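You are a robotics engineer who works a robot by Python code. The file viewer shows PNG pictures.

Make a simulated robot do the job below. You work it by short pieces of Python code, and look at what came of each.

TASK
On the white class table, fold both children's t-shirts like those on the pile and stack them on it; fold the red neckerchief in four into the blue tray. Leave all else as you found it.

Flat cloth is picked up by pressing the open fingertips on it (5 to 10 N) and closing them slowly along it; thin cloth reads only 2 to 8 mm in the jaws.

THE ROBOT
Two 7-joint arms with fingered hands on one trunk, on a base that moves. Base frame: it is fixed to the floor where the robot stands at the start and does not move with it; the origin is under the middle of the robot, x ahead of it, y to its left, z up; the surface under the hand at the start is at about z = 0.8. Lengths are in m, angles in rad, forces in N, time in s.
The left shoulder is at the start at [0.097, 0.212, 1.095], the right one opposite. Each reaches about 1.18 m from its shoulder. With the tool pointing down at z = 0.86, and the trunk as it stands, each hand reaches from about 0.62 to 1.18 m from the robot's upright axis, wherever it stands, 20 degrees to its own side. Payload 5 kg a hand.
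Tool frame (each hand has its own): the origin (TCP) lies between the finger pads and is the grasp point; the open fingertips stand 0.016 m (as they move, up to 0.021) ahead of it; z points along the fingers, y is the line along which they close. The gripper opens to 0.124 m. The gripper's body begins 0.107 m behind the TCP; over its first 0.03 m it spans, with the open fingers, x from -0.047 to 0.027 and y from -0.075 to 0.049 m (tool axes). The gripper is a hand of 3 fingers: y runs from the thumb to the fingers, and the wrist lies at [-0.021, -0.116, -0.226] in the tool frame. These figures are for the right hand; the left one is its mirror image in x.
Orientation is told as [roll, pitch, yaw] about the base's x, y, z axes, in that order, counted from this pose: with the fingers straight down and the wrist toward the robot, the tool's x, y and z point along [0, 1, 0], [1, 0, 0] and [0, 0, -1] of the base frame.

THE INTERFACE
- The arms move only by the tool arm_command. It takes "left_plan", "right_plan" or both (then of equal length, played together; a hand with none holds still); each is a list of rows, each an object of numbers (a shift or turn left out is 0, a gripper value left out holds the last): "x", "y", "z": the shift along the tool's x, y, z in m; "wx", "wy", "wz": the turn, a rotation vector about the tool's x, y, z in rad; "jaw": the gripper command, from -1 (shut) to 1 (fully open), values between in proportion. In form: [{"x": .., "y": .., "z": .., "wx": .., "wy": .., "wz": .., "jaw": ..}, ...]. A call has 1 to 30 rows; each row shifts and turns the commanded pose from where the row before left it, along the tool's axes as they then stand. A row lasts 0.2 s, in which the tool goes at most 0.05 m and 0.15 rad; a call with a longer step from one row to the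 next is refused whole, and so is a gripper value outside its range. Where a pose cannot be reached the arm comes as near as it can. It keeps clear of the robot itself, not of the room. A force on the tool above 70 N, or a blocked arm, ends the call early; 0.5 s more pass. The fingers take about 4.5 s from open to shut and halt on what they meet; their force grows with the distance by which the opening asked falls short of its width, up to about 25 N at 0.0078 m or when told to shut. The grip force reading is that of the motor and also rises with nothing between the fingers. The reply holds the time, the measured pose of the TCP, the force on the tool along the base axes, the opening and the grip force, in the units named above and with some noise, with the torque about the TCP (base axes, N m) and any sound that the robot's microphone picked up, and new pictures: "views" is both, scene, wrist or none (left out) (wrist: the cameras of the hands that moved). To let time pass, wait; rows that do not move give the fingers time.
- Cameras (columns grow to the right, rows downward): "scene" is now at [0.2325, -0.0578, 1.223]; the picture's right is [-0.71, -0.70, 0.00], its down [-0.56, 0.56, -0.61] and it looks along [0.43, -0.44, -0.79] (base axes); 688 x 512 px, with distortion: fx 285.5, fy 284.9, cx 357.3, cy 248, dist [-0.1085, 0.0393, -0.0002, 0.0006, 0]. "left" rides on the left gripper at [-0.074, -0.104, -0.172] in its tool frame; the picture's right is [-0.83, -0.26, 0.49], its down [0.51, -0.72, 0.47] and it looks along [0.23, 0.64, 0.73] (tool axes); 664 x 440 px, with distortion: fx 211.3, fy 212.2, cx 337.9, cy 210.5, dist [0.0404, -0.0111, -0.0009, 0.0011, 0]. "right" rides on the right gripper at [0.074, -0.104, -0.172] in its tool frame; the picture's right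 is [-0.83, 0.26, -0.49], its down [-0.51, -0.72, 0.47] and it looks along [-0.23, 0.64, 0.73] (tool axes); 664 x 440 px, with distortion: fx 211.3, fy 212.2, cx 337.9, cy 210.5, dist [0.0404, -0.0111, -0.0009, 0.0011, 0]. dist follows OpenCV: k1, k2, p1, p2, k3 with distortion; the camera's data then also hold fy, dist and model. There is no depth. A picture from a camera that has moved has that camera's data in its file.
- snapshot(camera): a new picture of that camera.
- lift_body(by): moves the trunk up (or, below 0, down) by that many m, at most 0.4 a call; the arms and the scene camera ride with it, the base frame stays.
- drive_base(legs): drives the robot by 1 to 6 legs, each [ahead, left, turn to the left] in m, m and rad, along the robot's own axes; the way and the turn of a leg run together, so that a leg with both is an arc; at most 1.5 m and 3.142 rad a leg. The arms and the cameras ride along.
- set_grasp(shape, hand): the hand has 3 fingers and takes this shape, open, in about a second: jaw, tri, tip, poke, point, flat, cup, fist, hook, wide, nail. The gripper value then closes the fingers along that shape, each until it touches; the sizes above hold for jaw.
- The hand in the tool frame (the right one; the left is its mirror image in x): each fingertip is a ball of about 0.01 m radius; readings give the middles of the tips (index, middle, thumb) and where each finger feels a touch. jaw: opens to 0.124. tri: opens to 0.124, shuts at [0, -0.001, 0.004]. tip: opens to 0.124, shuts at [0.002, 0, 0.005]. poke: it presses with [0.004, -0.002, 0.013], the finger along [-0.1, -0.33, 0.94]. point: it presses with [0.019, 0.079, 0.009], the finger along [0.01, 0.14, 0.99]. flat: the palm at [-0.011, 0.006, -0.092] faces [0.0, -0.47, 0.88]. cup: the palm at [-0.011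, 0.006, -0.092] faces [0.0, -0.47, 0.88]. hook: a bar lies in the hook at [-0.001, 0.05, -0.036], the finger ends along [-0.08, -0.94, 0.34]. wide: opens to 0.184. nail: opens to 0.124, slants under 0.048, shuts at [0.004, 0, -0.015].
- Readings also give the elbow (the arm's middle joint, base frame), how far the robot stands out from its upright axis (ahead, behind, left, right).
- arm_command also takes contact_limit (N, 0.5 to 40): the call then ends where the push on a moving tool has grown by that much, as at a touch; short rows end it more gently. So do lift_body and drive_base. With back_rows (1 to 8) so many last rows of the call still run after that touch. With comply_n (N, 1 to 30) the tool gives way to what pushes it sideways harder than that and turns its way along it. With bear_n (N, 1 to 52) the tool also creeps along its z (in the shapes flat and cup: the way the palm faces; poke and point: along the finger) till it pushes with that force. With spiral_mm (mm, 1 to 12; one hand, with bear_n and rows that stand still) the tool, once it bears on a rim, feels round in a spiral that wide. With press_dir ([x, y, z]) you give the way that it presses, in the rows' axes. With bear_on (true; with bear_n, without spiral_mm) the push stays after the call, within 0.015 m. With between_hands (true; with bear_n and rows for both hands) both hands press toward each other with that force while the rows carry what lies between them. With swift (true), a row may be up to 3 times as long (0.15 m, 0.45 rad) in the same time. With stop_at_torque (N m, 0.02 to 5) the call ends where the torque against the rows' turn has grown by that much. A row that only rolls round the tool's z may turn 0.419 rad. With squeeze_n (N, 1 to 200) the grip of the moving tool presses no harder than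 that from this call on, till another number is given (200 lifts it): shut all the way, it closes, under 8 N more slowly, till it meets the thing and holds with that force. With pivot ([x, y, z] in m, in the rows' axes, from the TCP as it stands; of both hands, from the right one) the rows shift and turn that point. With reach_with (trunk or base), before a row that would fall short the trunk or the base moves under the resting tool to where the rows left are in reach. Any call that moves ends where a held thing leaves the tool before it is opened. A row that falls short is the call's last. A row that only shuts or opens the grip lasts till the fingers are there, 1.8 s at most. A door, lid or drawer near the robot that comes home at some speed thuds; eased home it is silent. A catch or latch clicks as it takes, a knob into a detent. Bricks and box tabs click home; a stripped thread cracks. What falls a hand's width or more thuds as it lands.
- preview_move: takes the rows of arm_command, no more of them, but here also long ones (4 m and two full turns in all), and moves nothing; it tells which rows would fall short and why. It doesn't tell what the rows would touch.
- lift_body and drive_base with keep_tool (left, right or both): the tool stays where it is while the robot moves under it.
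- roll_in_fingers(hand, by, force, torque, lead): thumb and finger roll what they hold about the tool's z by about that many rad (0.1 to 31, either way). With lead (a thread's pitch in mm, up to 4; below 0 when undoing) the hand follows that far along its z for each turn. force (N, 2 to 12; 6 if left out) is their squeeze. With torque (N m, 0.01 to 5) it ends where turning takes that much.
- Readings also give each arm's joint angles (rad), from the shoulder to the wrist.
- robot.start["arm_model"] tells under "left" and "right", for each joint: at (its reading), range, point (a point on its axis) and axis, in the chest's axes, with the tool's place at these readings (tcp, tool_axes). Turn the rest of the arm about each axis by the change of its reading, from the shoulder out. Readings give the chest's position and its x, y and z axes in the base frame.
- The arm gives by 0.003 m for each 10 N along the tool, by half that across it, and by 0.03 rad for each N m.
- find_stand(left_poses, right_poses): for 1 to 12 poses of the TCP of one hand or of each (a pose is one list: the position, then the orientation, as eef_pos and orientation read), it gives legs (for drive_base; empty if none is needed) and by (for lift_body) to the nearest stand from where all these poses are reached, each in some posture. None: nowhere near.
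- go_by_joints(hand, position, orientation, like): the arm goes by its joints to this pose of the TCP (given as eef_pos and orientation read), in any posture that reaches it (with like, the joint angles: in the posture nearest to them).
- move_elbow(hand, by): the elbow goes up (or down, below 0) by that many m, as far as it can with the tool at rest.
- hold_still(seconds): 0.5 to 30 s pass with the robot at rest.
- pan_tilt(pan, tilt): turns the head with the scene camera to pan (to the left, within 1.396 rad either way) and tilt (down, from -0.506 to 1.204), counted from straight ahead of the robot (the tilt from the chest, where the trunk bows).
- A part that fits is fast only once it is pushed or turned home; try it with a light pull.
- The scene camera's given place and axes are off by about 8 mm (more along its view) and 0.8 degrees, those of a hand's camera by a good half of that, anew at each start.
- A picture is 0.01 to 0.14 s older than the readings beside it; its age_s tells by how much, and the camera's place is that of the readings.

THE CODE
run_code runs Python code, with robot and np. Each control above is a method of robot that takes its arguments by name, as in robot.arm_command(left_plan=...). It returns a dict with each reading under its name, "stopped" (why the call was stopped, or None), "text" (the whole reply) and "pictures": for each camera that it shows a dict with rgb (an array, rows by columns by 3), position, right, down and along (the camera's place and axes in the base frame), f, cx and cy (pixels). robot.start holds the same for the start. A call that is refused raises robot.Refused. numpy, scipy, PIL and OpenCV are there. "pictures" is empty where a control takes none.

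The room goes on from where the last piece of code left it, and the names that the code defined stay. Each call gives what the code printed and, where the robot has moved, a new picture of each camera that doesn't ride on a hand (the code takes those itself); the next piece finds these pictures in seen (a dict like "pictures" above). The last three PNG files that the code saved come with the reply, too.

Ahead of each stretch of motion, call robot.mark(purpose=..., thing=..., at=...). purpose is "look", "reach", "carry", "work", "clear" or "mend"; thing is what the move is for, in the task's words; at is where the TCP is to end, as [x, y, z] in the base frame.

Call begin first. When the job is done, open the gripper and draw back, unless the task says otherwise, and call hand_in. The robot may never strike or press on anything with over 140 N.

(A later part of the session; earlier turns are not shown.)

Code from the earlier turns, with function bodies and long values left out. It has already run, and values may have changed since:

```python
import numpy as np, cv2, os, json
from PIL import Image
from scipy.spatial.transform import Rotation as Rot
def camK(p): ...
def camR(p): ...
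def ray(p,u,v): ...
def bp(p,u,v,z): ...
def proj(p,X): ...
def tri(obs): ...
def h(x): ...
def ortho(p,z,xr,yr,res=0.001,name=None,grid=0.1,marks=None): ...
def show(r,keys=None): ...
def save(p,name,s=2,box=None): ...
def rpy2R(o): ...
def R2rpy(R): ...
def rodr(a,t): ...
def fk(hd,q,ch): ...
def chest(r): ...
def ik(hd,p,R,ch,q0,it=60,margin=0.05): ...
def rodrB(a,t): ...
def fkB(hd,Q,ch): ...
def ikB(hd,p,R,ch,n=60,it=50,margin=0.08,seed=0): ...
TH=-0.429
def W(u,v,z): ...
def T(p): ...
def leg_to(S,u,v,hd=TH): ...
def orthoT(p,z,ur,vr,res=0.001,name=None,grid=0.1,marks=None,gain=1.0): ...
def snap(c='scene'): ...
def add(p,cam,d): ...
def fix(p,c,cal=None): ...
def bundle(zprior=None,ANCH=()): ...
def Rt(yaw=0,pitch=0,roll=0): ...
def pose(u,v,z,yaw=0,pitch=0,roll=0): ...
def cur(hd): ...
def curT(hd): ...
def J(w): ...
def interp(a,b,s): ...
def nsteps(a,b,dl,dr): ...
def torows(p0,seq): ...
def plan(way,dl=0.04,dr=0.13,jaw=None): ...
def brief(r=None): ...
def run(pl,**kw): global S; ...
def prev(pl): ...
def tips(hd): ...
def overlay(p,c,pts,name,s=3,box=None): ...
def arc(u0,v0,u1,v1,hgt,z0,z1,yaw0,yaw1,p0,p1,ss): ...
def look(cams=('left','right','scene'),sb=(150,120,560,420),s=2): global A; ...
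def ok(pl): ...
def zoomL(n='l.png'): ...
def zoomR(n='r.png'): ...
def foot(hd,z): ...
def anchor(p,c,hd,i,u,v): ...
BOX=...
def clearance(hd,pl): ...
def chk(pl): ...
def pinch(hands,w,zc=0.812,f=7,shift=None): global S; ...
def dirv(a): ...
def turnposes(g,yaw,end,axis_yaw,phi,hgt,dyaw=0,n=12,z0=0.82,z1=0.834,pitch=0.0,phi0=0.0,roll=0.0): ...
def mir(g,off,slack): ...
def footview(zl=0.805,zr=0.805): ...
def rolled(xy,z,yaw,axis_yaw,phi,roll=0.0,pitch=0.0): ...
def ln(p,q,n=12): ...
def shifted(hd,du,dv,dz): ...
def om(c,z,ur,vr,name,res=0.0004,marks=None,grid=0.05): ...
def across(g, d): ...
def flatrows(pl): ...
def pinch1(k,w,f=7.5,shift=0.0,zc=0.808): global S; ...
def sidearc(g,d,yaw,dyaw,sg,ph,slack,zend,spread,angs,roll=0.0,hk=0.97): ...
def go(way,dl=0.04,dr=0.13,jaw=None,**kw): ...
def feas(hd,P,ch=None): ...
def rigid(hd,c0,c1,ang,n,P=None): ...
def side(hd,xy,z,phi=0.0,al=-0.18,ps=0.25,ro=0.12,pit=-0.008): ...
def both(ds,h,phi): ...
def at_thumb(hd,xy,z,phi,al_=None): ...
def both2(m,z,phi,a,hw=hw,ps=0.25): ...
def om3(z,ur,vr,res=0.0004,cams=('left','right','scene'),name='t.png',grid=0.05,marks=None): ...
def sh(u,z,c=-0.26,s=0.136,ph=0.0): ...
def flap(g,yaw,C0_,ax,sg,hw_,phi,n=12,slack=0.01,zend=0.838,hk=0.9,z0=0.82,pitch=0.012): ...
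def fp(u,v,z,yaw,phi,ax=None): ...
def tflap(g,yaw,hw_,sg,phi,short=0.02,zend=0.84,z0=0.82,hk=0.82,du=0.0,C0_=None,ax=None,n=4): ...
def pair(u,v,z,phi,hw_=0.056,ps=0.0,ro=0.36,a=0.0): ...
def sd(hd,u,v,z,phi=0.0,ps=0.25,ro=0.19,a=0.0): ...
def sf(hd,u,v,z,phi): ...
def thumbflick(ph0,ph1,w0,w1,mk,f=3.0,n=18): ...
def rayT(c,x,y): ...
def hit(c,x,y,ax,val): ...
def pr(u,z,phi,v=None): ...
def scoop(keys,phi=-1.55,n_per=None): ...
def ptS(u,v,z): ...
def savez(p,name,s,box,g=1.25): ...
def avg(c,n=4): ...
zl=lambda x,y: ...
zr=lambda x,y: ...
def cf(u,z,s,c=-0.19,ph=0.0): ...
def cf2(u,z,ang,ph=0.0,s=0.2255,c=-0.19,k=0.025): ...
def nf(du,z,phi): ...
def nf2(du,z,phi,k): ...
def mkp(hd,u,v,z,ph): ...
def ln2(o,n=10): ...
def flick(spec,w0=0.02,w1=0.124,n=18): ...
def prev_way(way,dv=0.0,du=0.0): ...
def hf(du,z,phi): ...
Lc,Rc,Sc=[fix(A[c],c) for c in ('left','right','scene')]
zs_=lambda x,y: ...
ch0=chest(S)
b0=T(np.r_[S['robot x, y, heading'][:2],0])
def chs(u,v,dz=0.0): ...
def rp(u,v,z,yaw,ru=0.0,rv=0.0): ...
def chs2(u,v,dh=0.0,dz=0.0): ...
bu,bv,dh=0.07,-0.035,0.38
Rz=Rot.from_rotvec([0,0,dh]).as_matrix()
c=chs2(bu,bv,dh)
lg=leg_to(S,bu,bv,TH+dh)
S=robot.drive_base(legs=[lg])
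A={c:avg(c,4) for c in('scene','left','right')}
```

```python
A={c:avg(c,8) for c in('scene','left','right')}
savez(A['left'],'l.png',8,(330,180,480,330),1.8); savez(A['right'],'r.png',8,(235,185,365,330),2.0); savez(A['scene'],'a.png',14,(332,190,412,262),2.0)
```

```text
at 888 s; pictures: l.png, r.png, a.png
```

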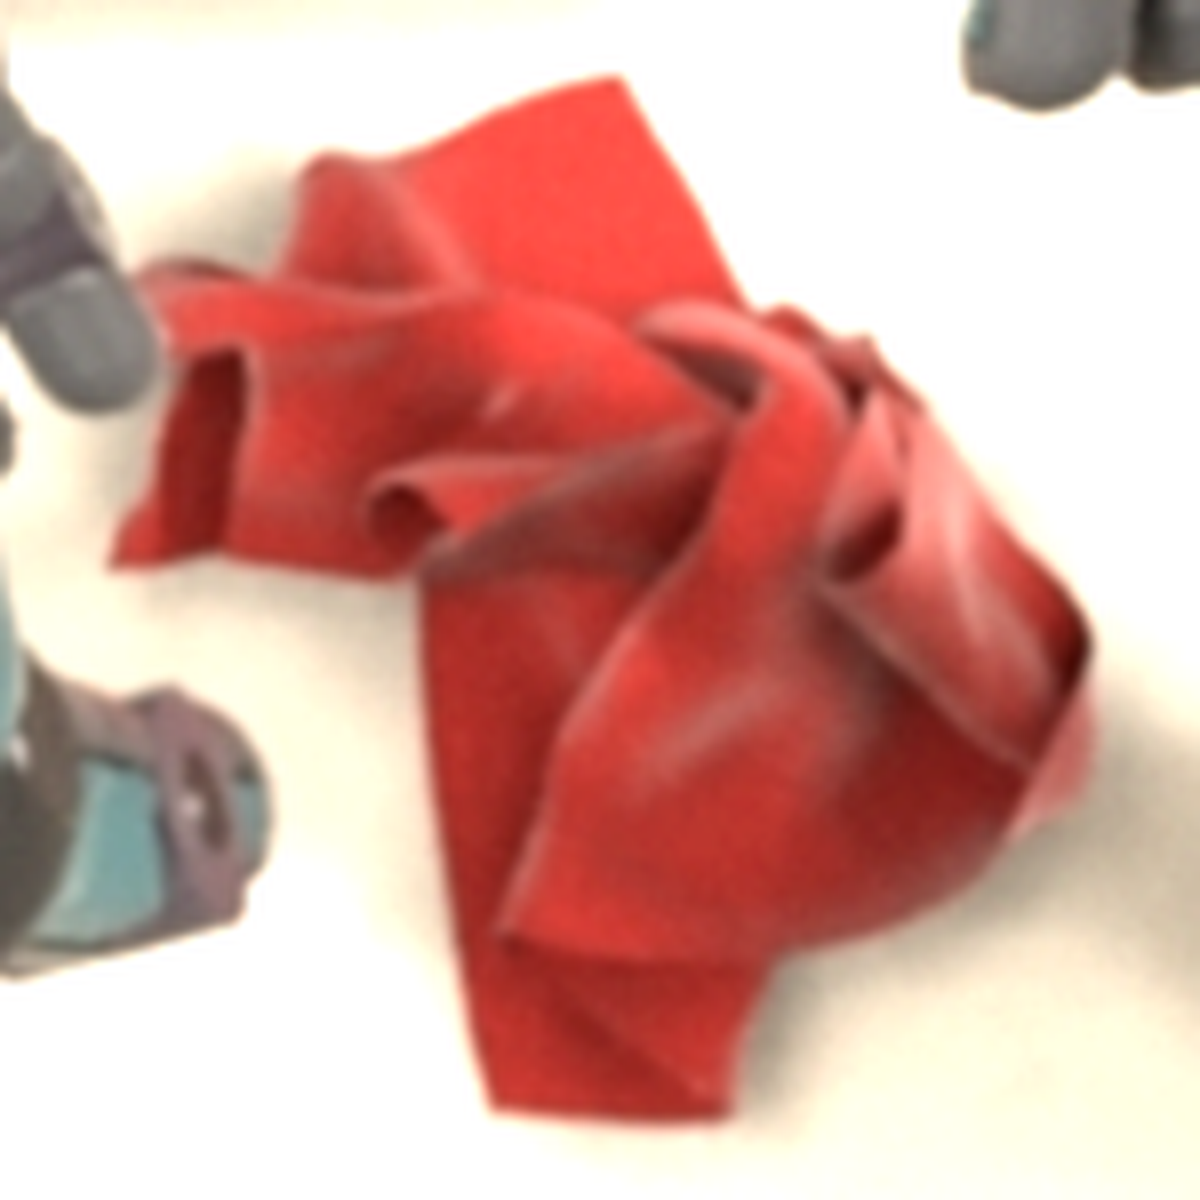

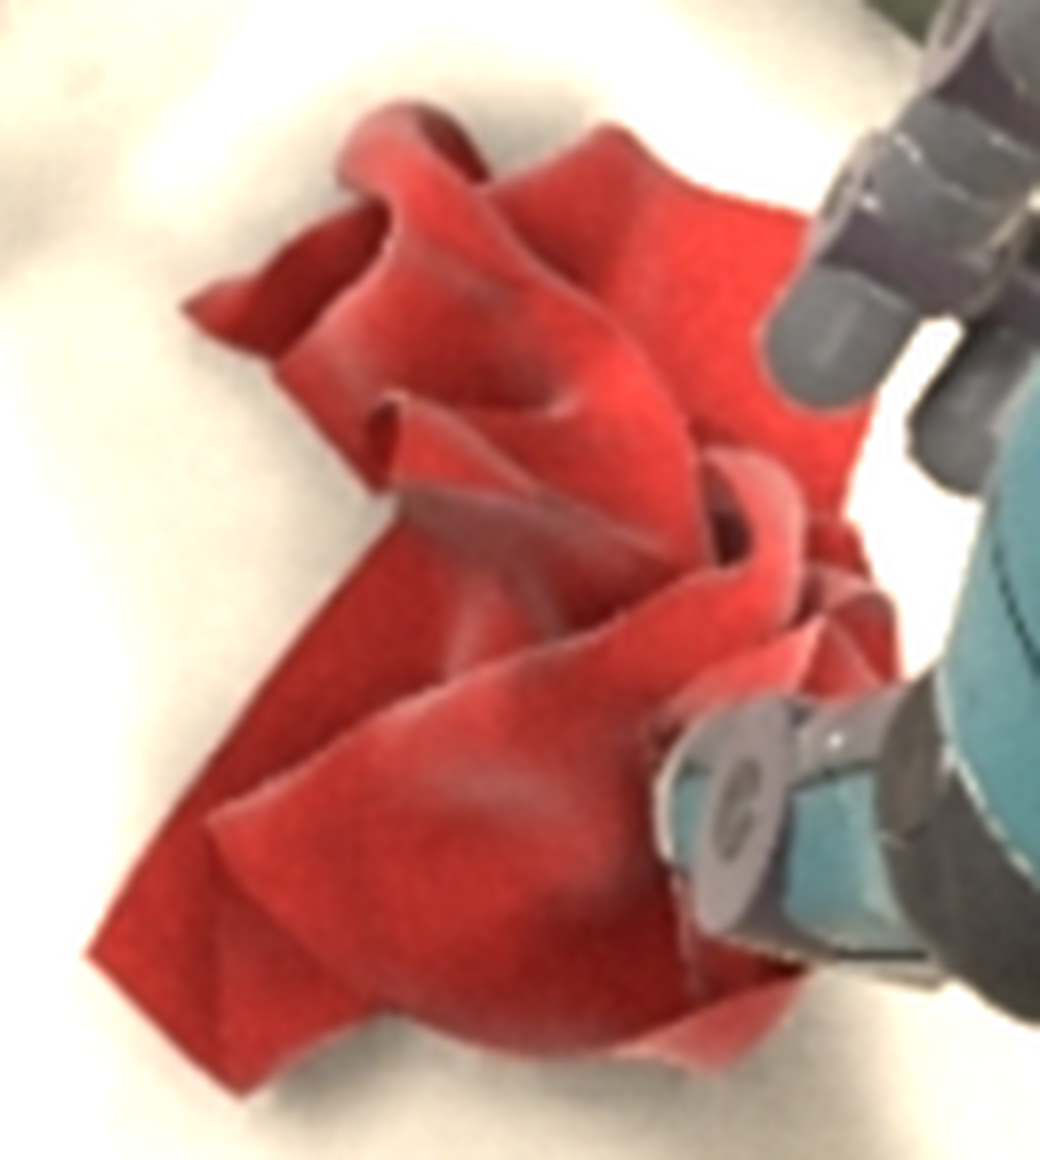

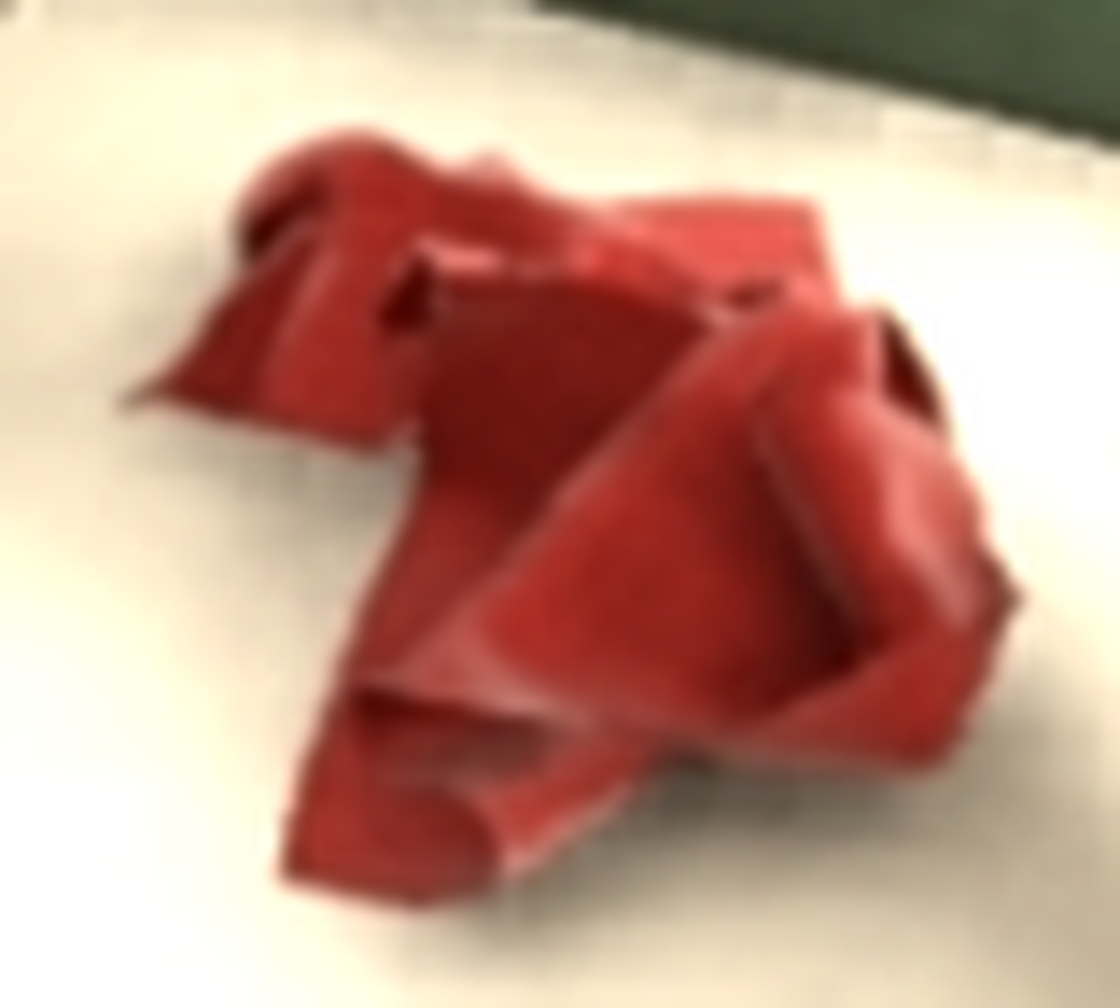

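```python
robot.mark(purpose='reach',thing='red neckerchief',at=[float(x) for x in W(0.943,0.228,0.82)])
way={'left':[pose(0.78,0.36,0.99,-0.3,0.2,-0.15),pose(0.75,0.36,0.95,-0.9,0.012,0),pose(0.755,0.36,0.94,-1.0,0.012,0)],
     'right':[pose(0.93,0.19,0.98,0.25,0.22,0.15),pose(0.955,0.224,0.90,0.03,0.012,0),pose(0.955,0.228,0.862,0.0,0.012,0)]}
go(way,dl=[0.035,0.035,0.018],jaw={'left':J(0.026),'right':J(0.028)})
A={c:avg(c,4) for c in('scene','left','right')}
save(A['left'],'l.png'); save(A['right'],'r.png'); om3(0.804,(0.80,1.04),(0.12,0.38),0.0004,marks=[t[:2] for t in tips('right')],grid=0.02)
```

```text
reach True {'left': (0.019, 'fore', 'mug', 14), 'right': (0.108, 'palm', 'rail', 14)}
t 891.0 stopped None
  left [ 0.755   0.3594  0.9406 -0.997   0.011   0.003 ] F [0.3, 0.0, -0.6] w 0.0255 g 0.1 elb [0.28 0.53 1.1 ]
  right [0.9554 0.227  0.8616 0.001  0.012  0.004 ] F [0.3, 0.5, 0.4] w 0.0274 g 0.2 elb [ 0.6  -0.17  1.08]
at 891 s; pictures: scene, l.png, r.png, t.png
```

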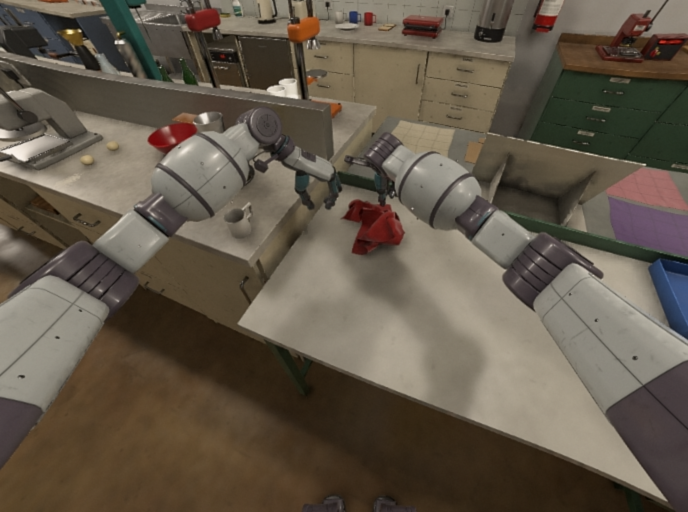

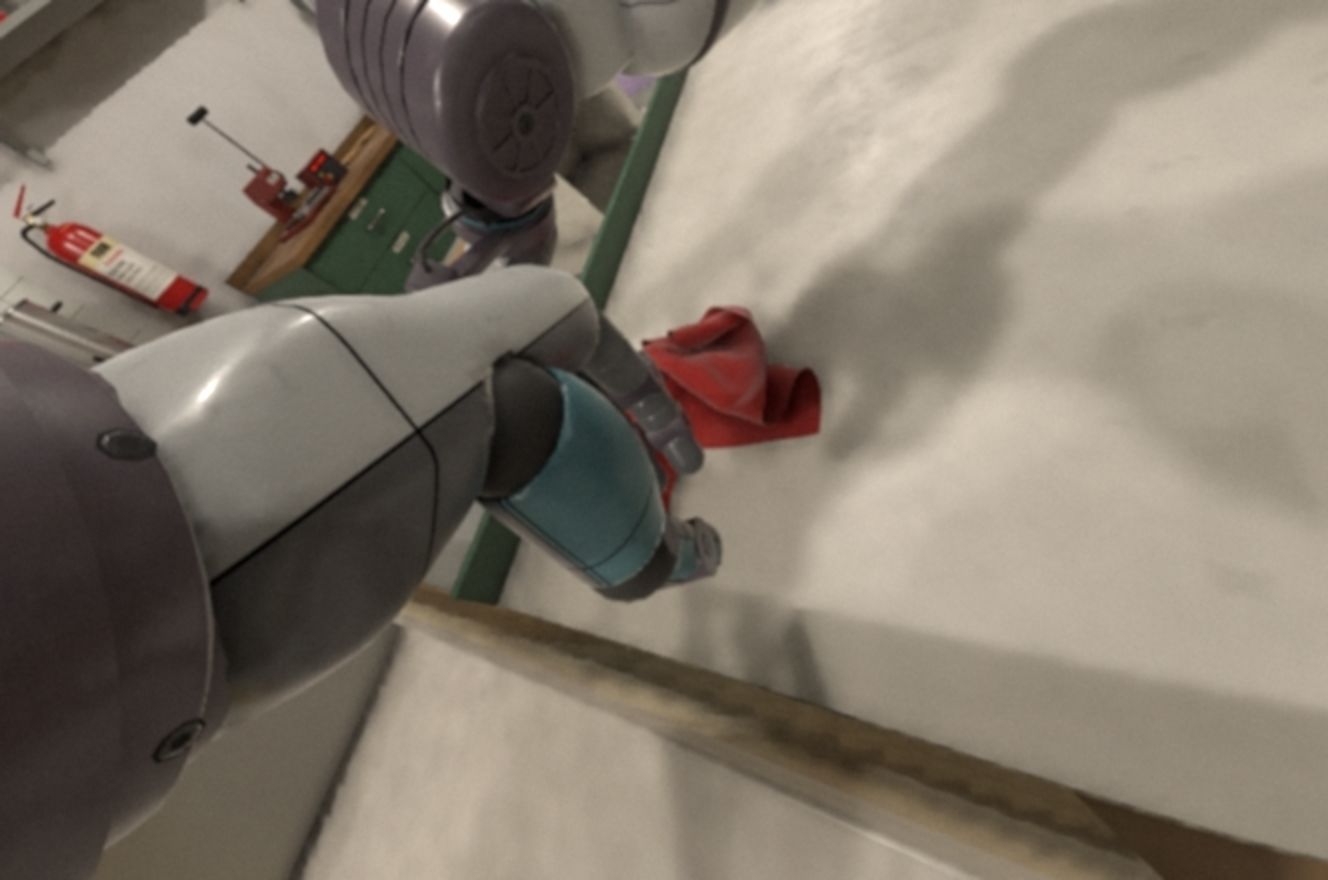

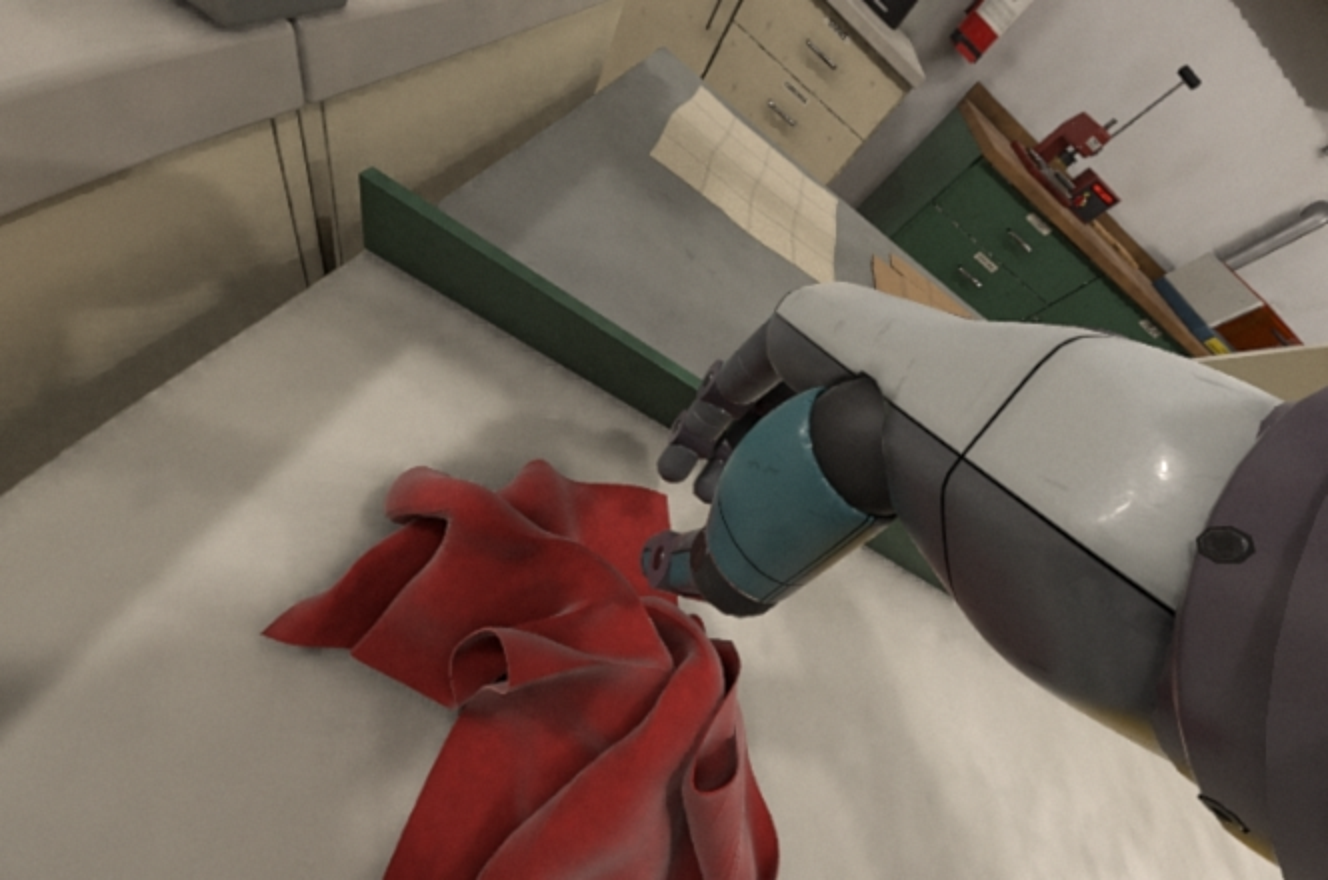

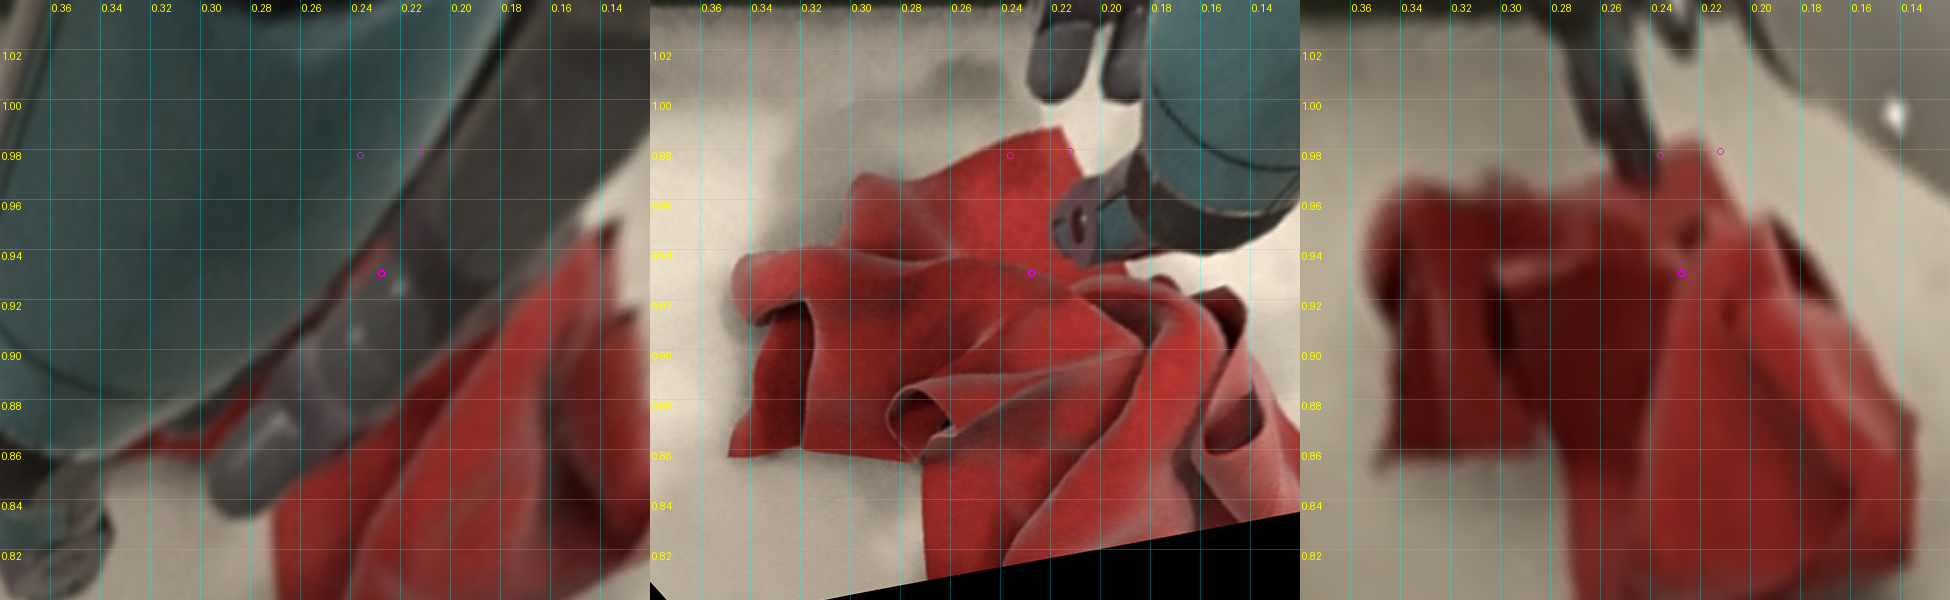

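```python
Rr=avg('right',16); A['right']=Rr
def savegam(p,name,s,box,gam=0.6,g=1.6):
    a=p['rgb'][box[1]:box[3],box[0]:box[2]].astype(float)/255
    a=np.clip((a*g)**gam,0,1)*255
    Image.fromarray(a.astype(np.uint8)).resize((int(a.shape[1]*s),int(a.shape[0]*s)),Image.LANCZOS).save(name)
savegam(Rr,'r.png',9,(120,220,290,370),0.8,2.0)
savegam(Rr,'r2.png',6,(180,215,410,440),0.8,1.9)
Ll=avg('left',12); savegam(Ll,'l.png',12,(305,140,420,260),0.8,1.6)
```

```text
at 891 s; pictures: r.png, r2.png, l.png
```

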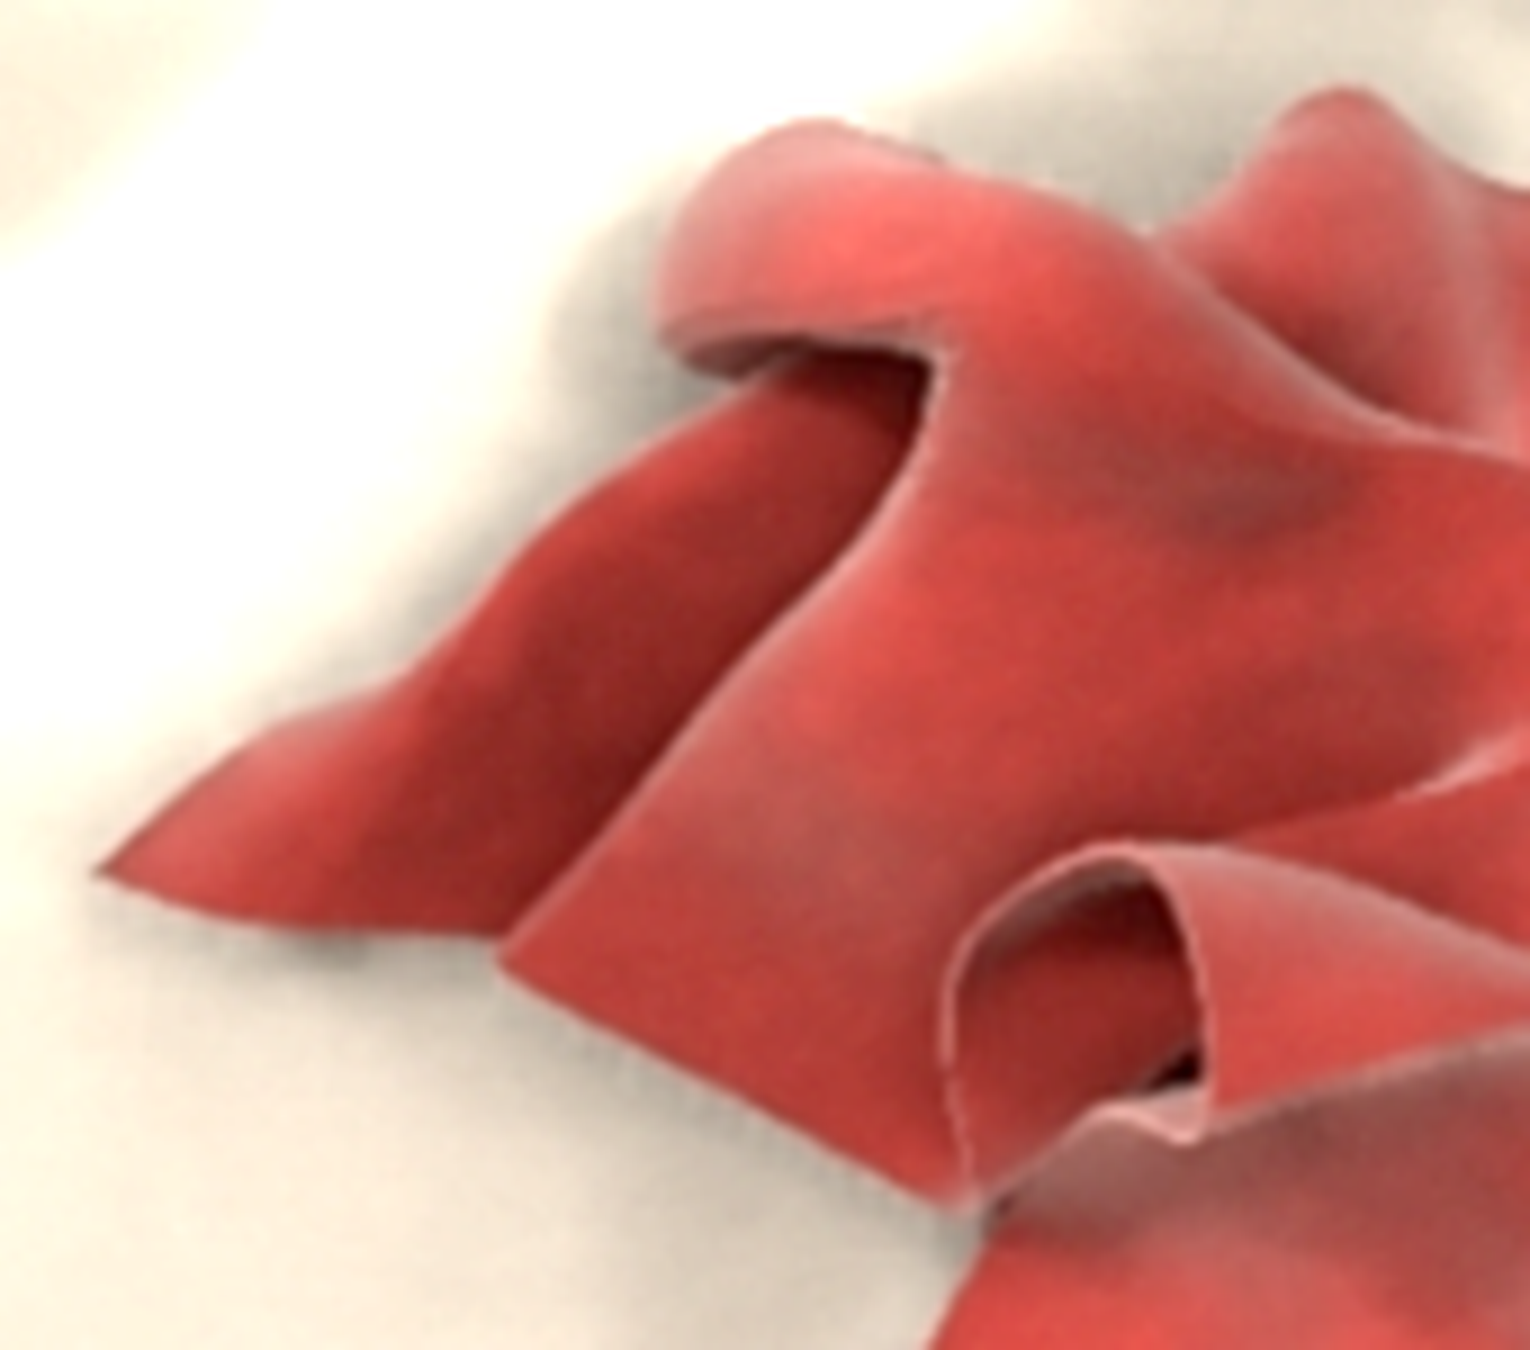

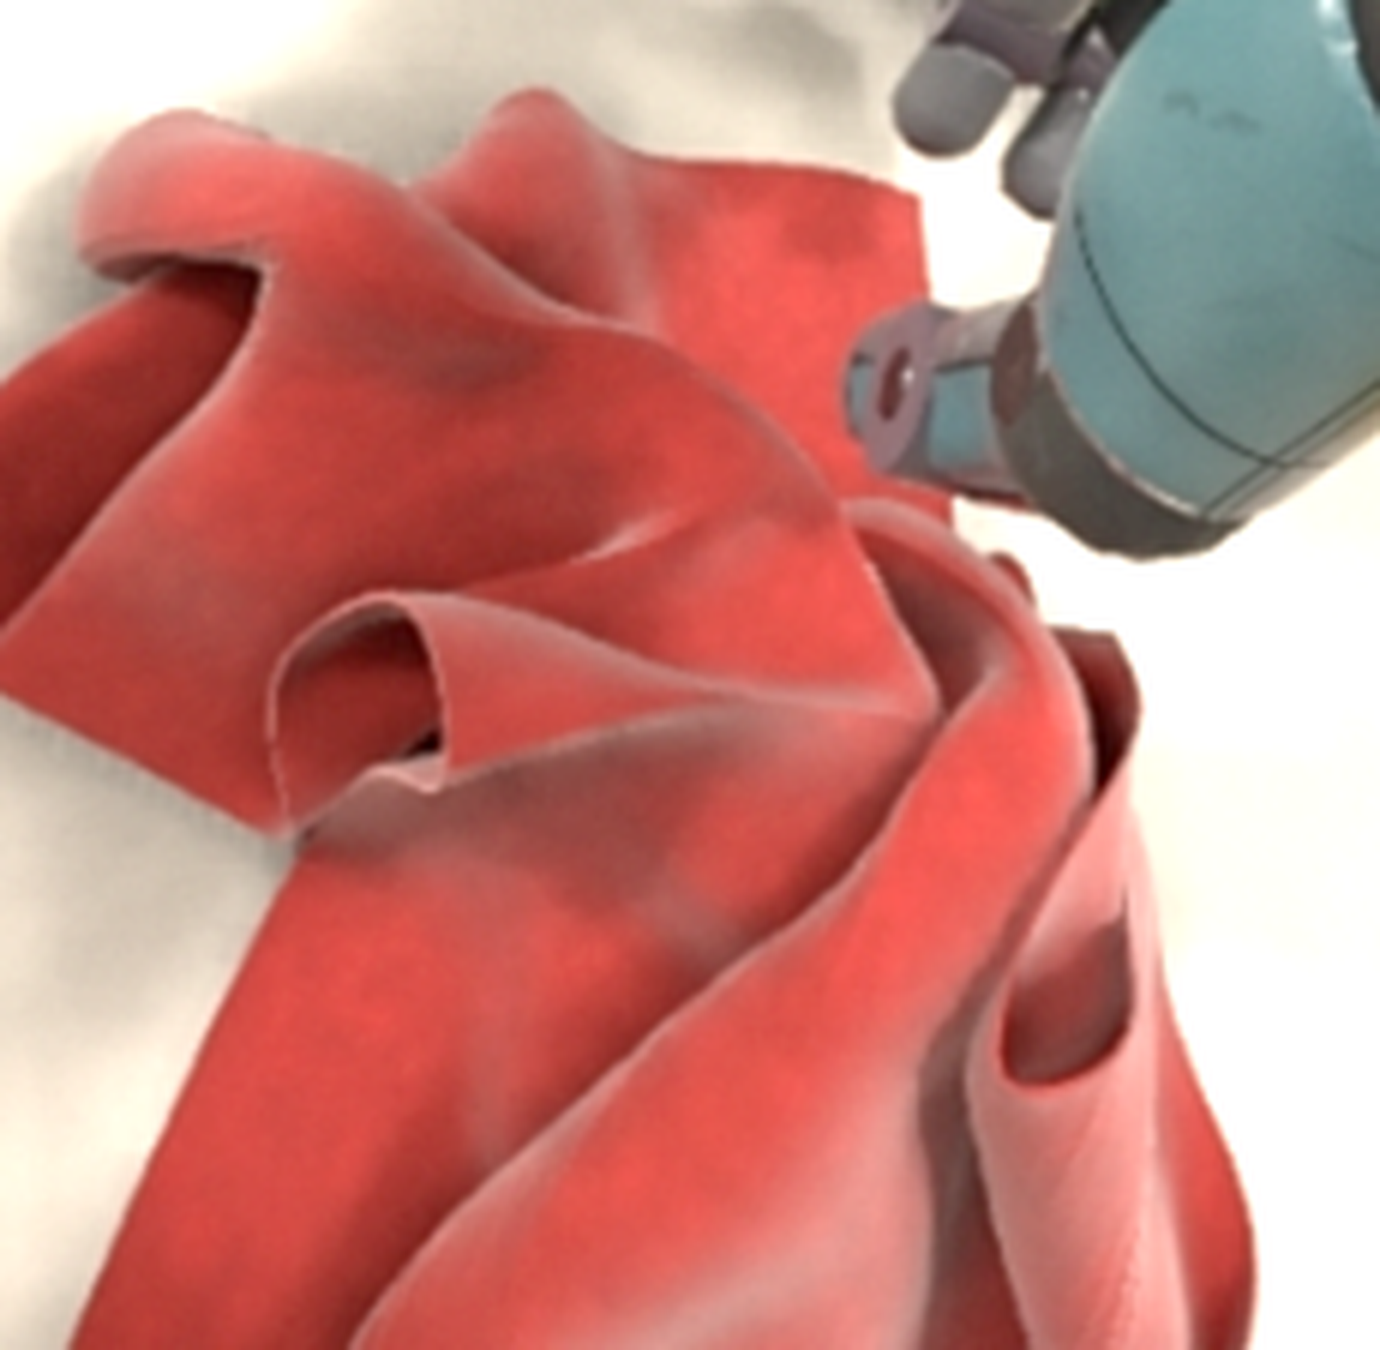

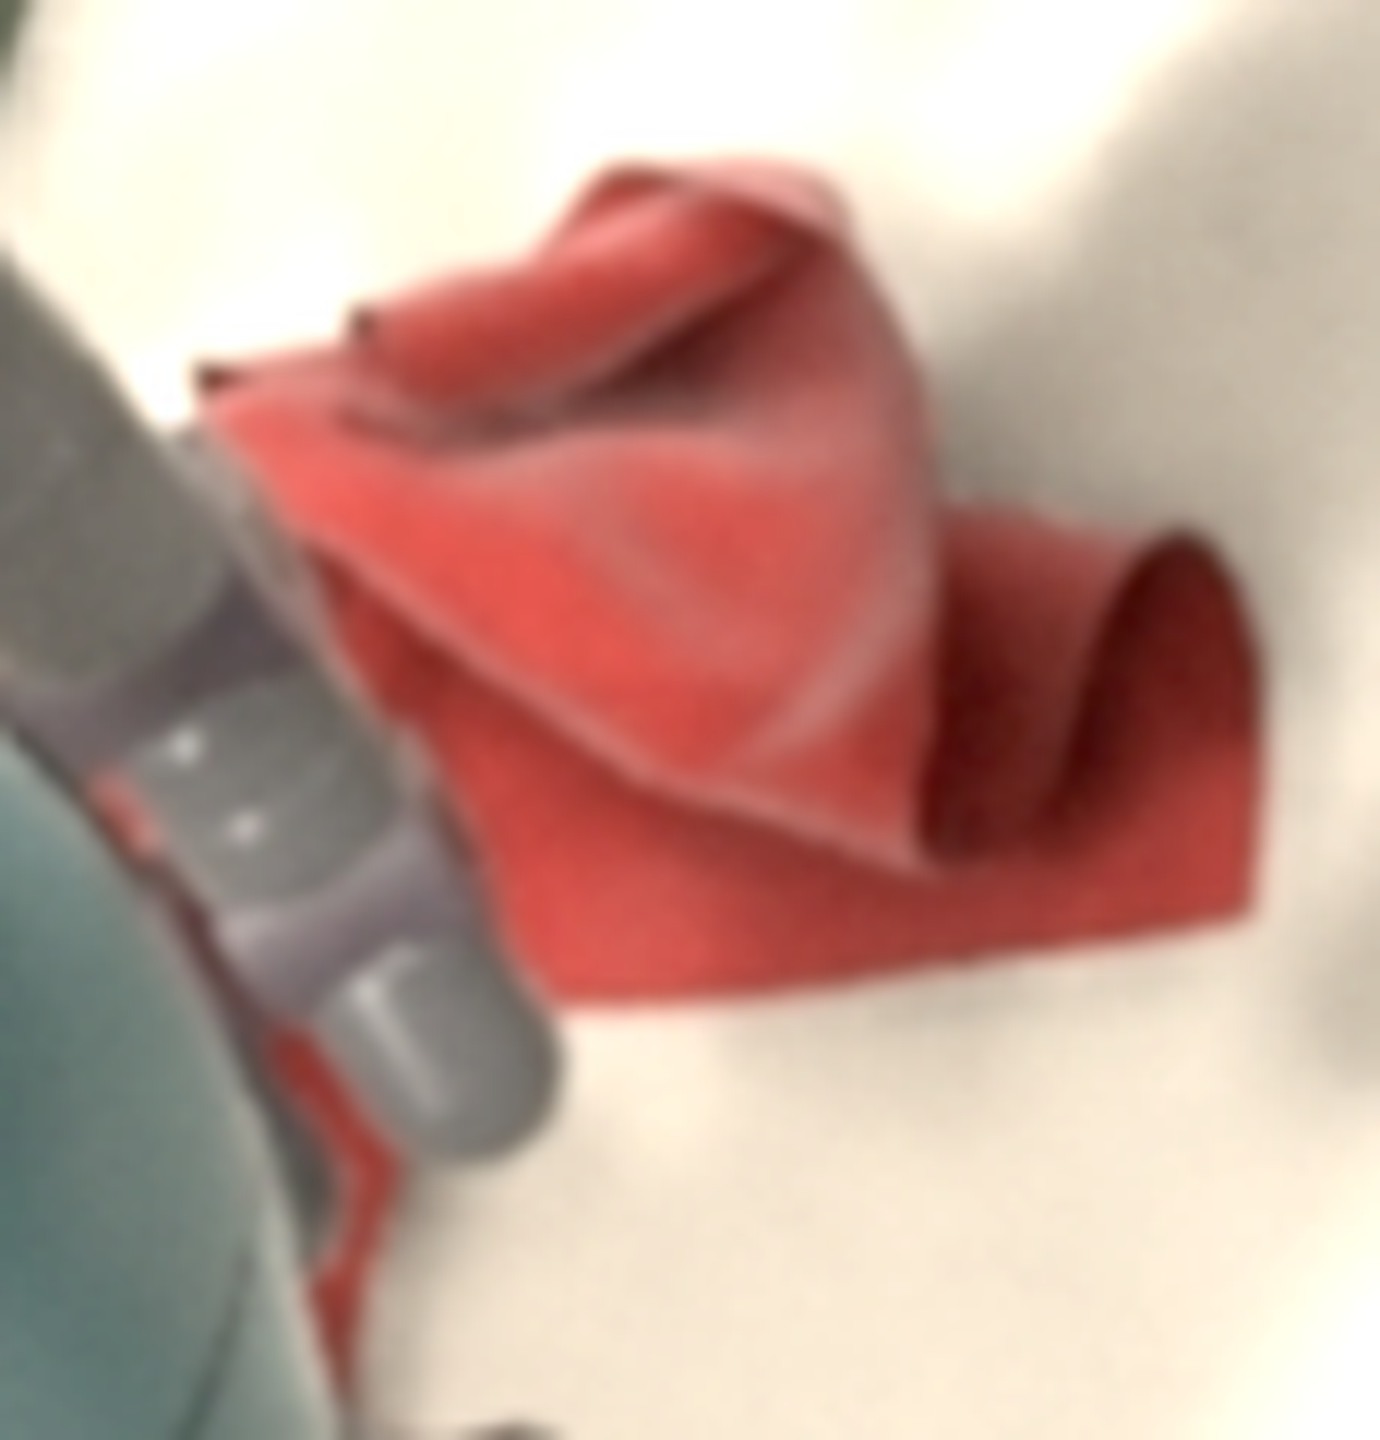

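```python
go({'right':[pose(0.953,0.230,0.834,0.0,0.012,0),pose(0.947,0.230,0.827,0.0,0.012,0)]},dl=0.011)
pinch(['right'],0.028,zc=0.81,f=7,shift={'right':-0.008})
g=curT('right')[:2]
go({'right':[pose(g[0]+0.006,g[1]-0.003,0.84,0.08,0.012,0),pose(0.962,0.195,0.868,0.7,0.012,0.1)]},dl=0.013,dr=0.11)
A={c:avg(c,4) for c in('scene','left','right')}
save(A['left'],'l.png'); save(A['right'],'r.png'); savez(A['scene'],'a.png',12,(322,170,432,262),1.8)
```

```text
reach True {'right': (0.087, 'palm', 'rail', 3)}
t 892.7 stopped None
  left [ 0.7548  0.3589  0.9405 -0.997   0.011   0.003 ] F [0.6, -0.1, -0.3] w 0.0255 g 0.0 elb [0.28 0.53 1.1 ]
  right [ 0.9467  0.2308  0.8269  0.001   0.011  -0.005 ] F [0.8, 0.3, 0.4] w 0.0274 g 0.1 elb [ 0.6  -0.16  1.07]
t 894.3 stopped stopped in row 5 (right hand): the force on the tool changed by as much as was asked; the commanded pose now lies on the row's line, as far along as the tool got
  left [ 0.7546  0.359   0.9405 -0.997   0.011   0.003 ] F [0.2, 0.1, -0.2] w 0.0255 g 0.1 elb [0.28 0.53 1.1 ]
  right [ 0.9465  0.2313  0.82    0.001   0.009  -0.005 ] F [0.4, 0.8, 2.1] w 0.0266 g 0.1 elb [ 0.6  -0.16  1.07]
t 897.5 stopped None
  left [ 0.7544  0.3584  0.9411 -0.997   0.011   0.003 ] F [0.4, -0.1, -0.2] w 0.0255 g 0.0 elb [0.28 0.53 1.1 ]
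  right [ 0.939   0.2305  0.8192 -0.      0.009  -0.004 ] F [0.6, -0.5, 4.7] w 0.0 g 24.9 elb [ 0.59 -0.17  1.06]
reach True {'right': (0.093, 'palm', 'rail', 0)}
t 900.2 stopped None
  left [ 0.7545  0.359   0.9406 -0.997   0.011   0.003 ] F [0.3, -0.2, 0.0] w 0.0255 g 0.0 elb [0.28 0.53 1.1 ]
  right [0.9615 0.1949 0.8644 0.696  0.011  0.098 ] F [0.0, 0.3, 0.4] w 0.0 g 3.0 elb [ 0.61 -0.25  1.09]
at 900 s; pictures: scene, l.png, r.png, a.png
```

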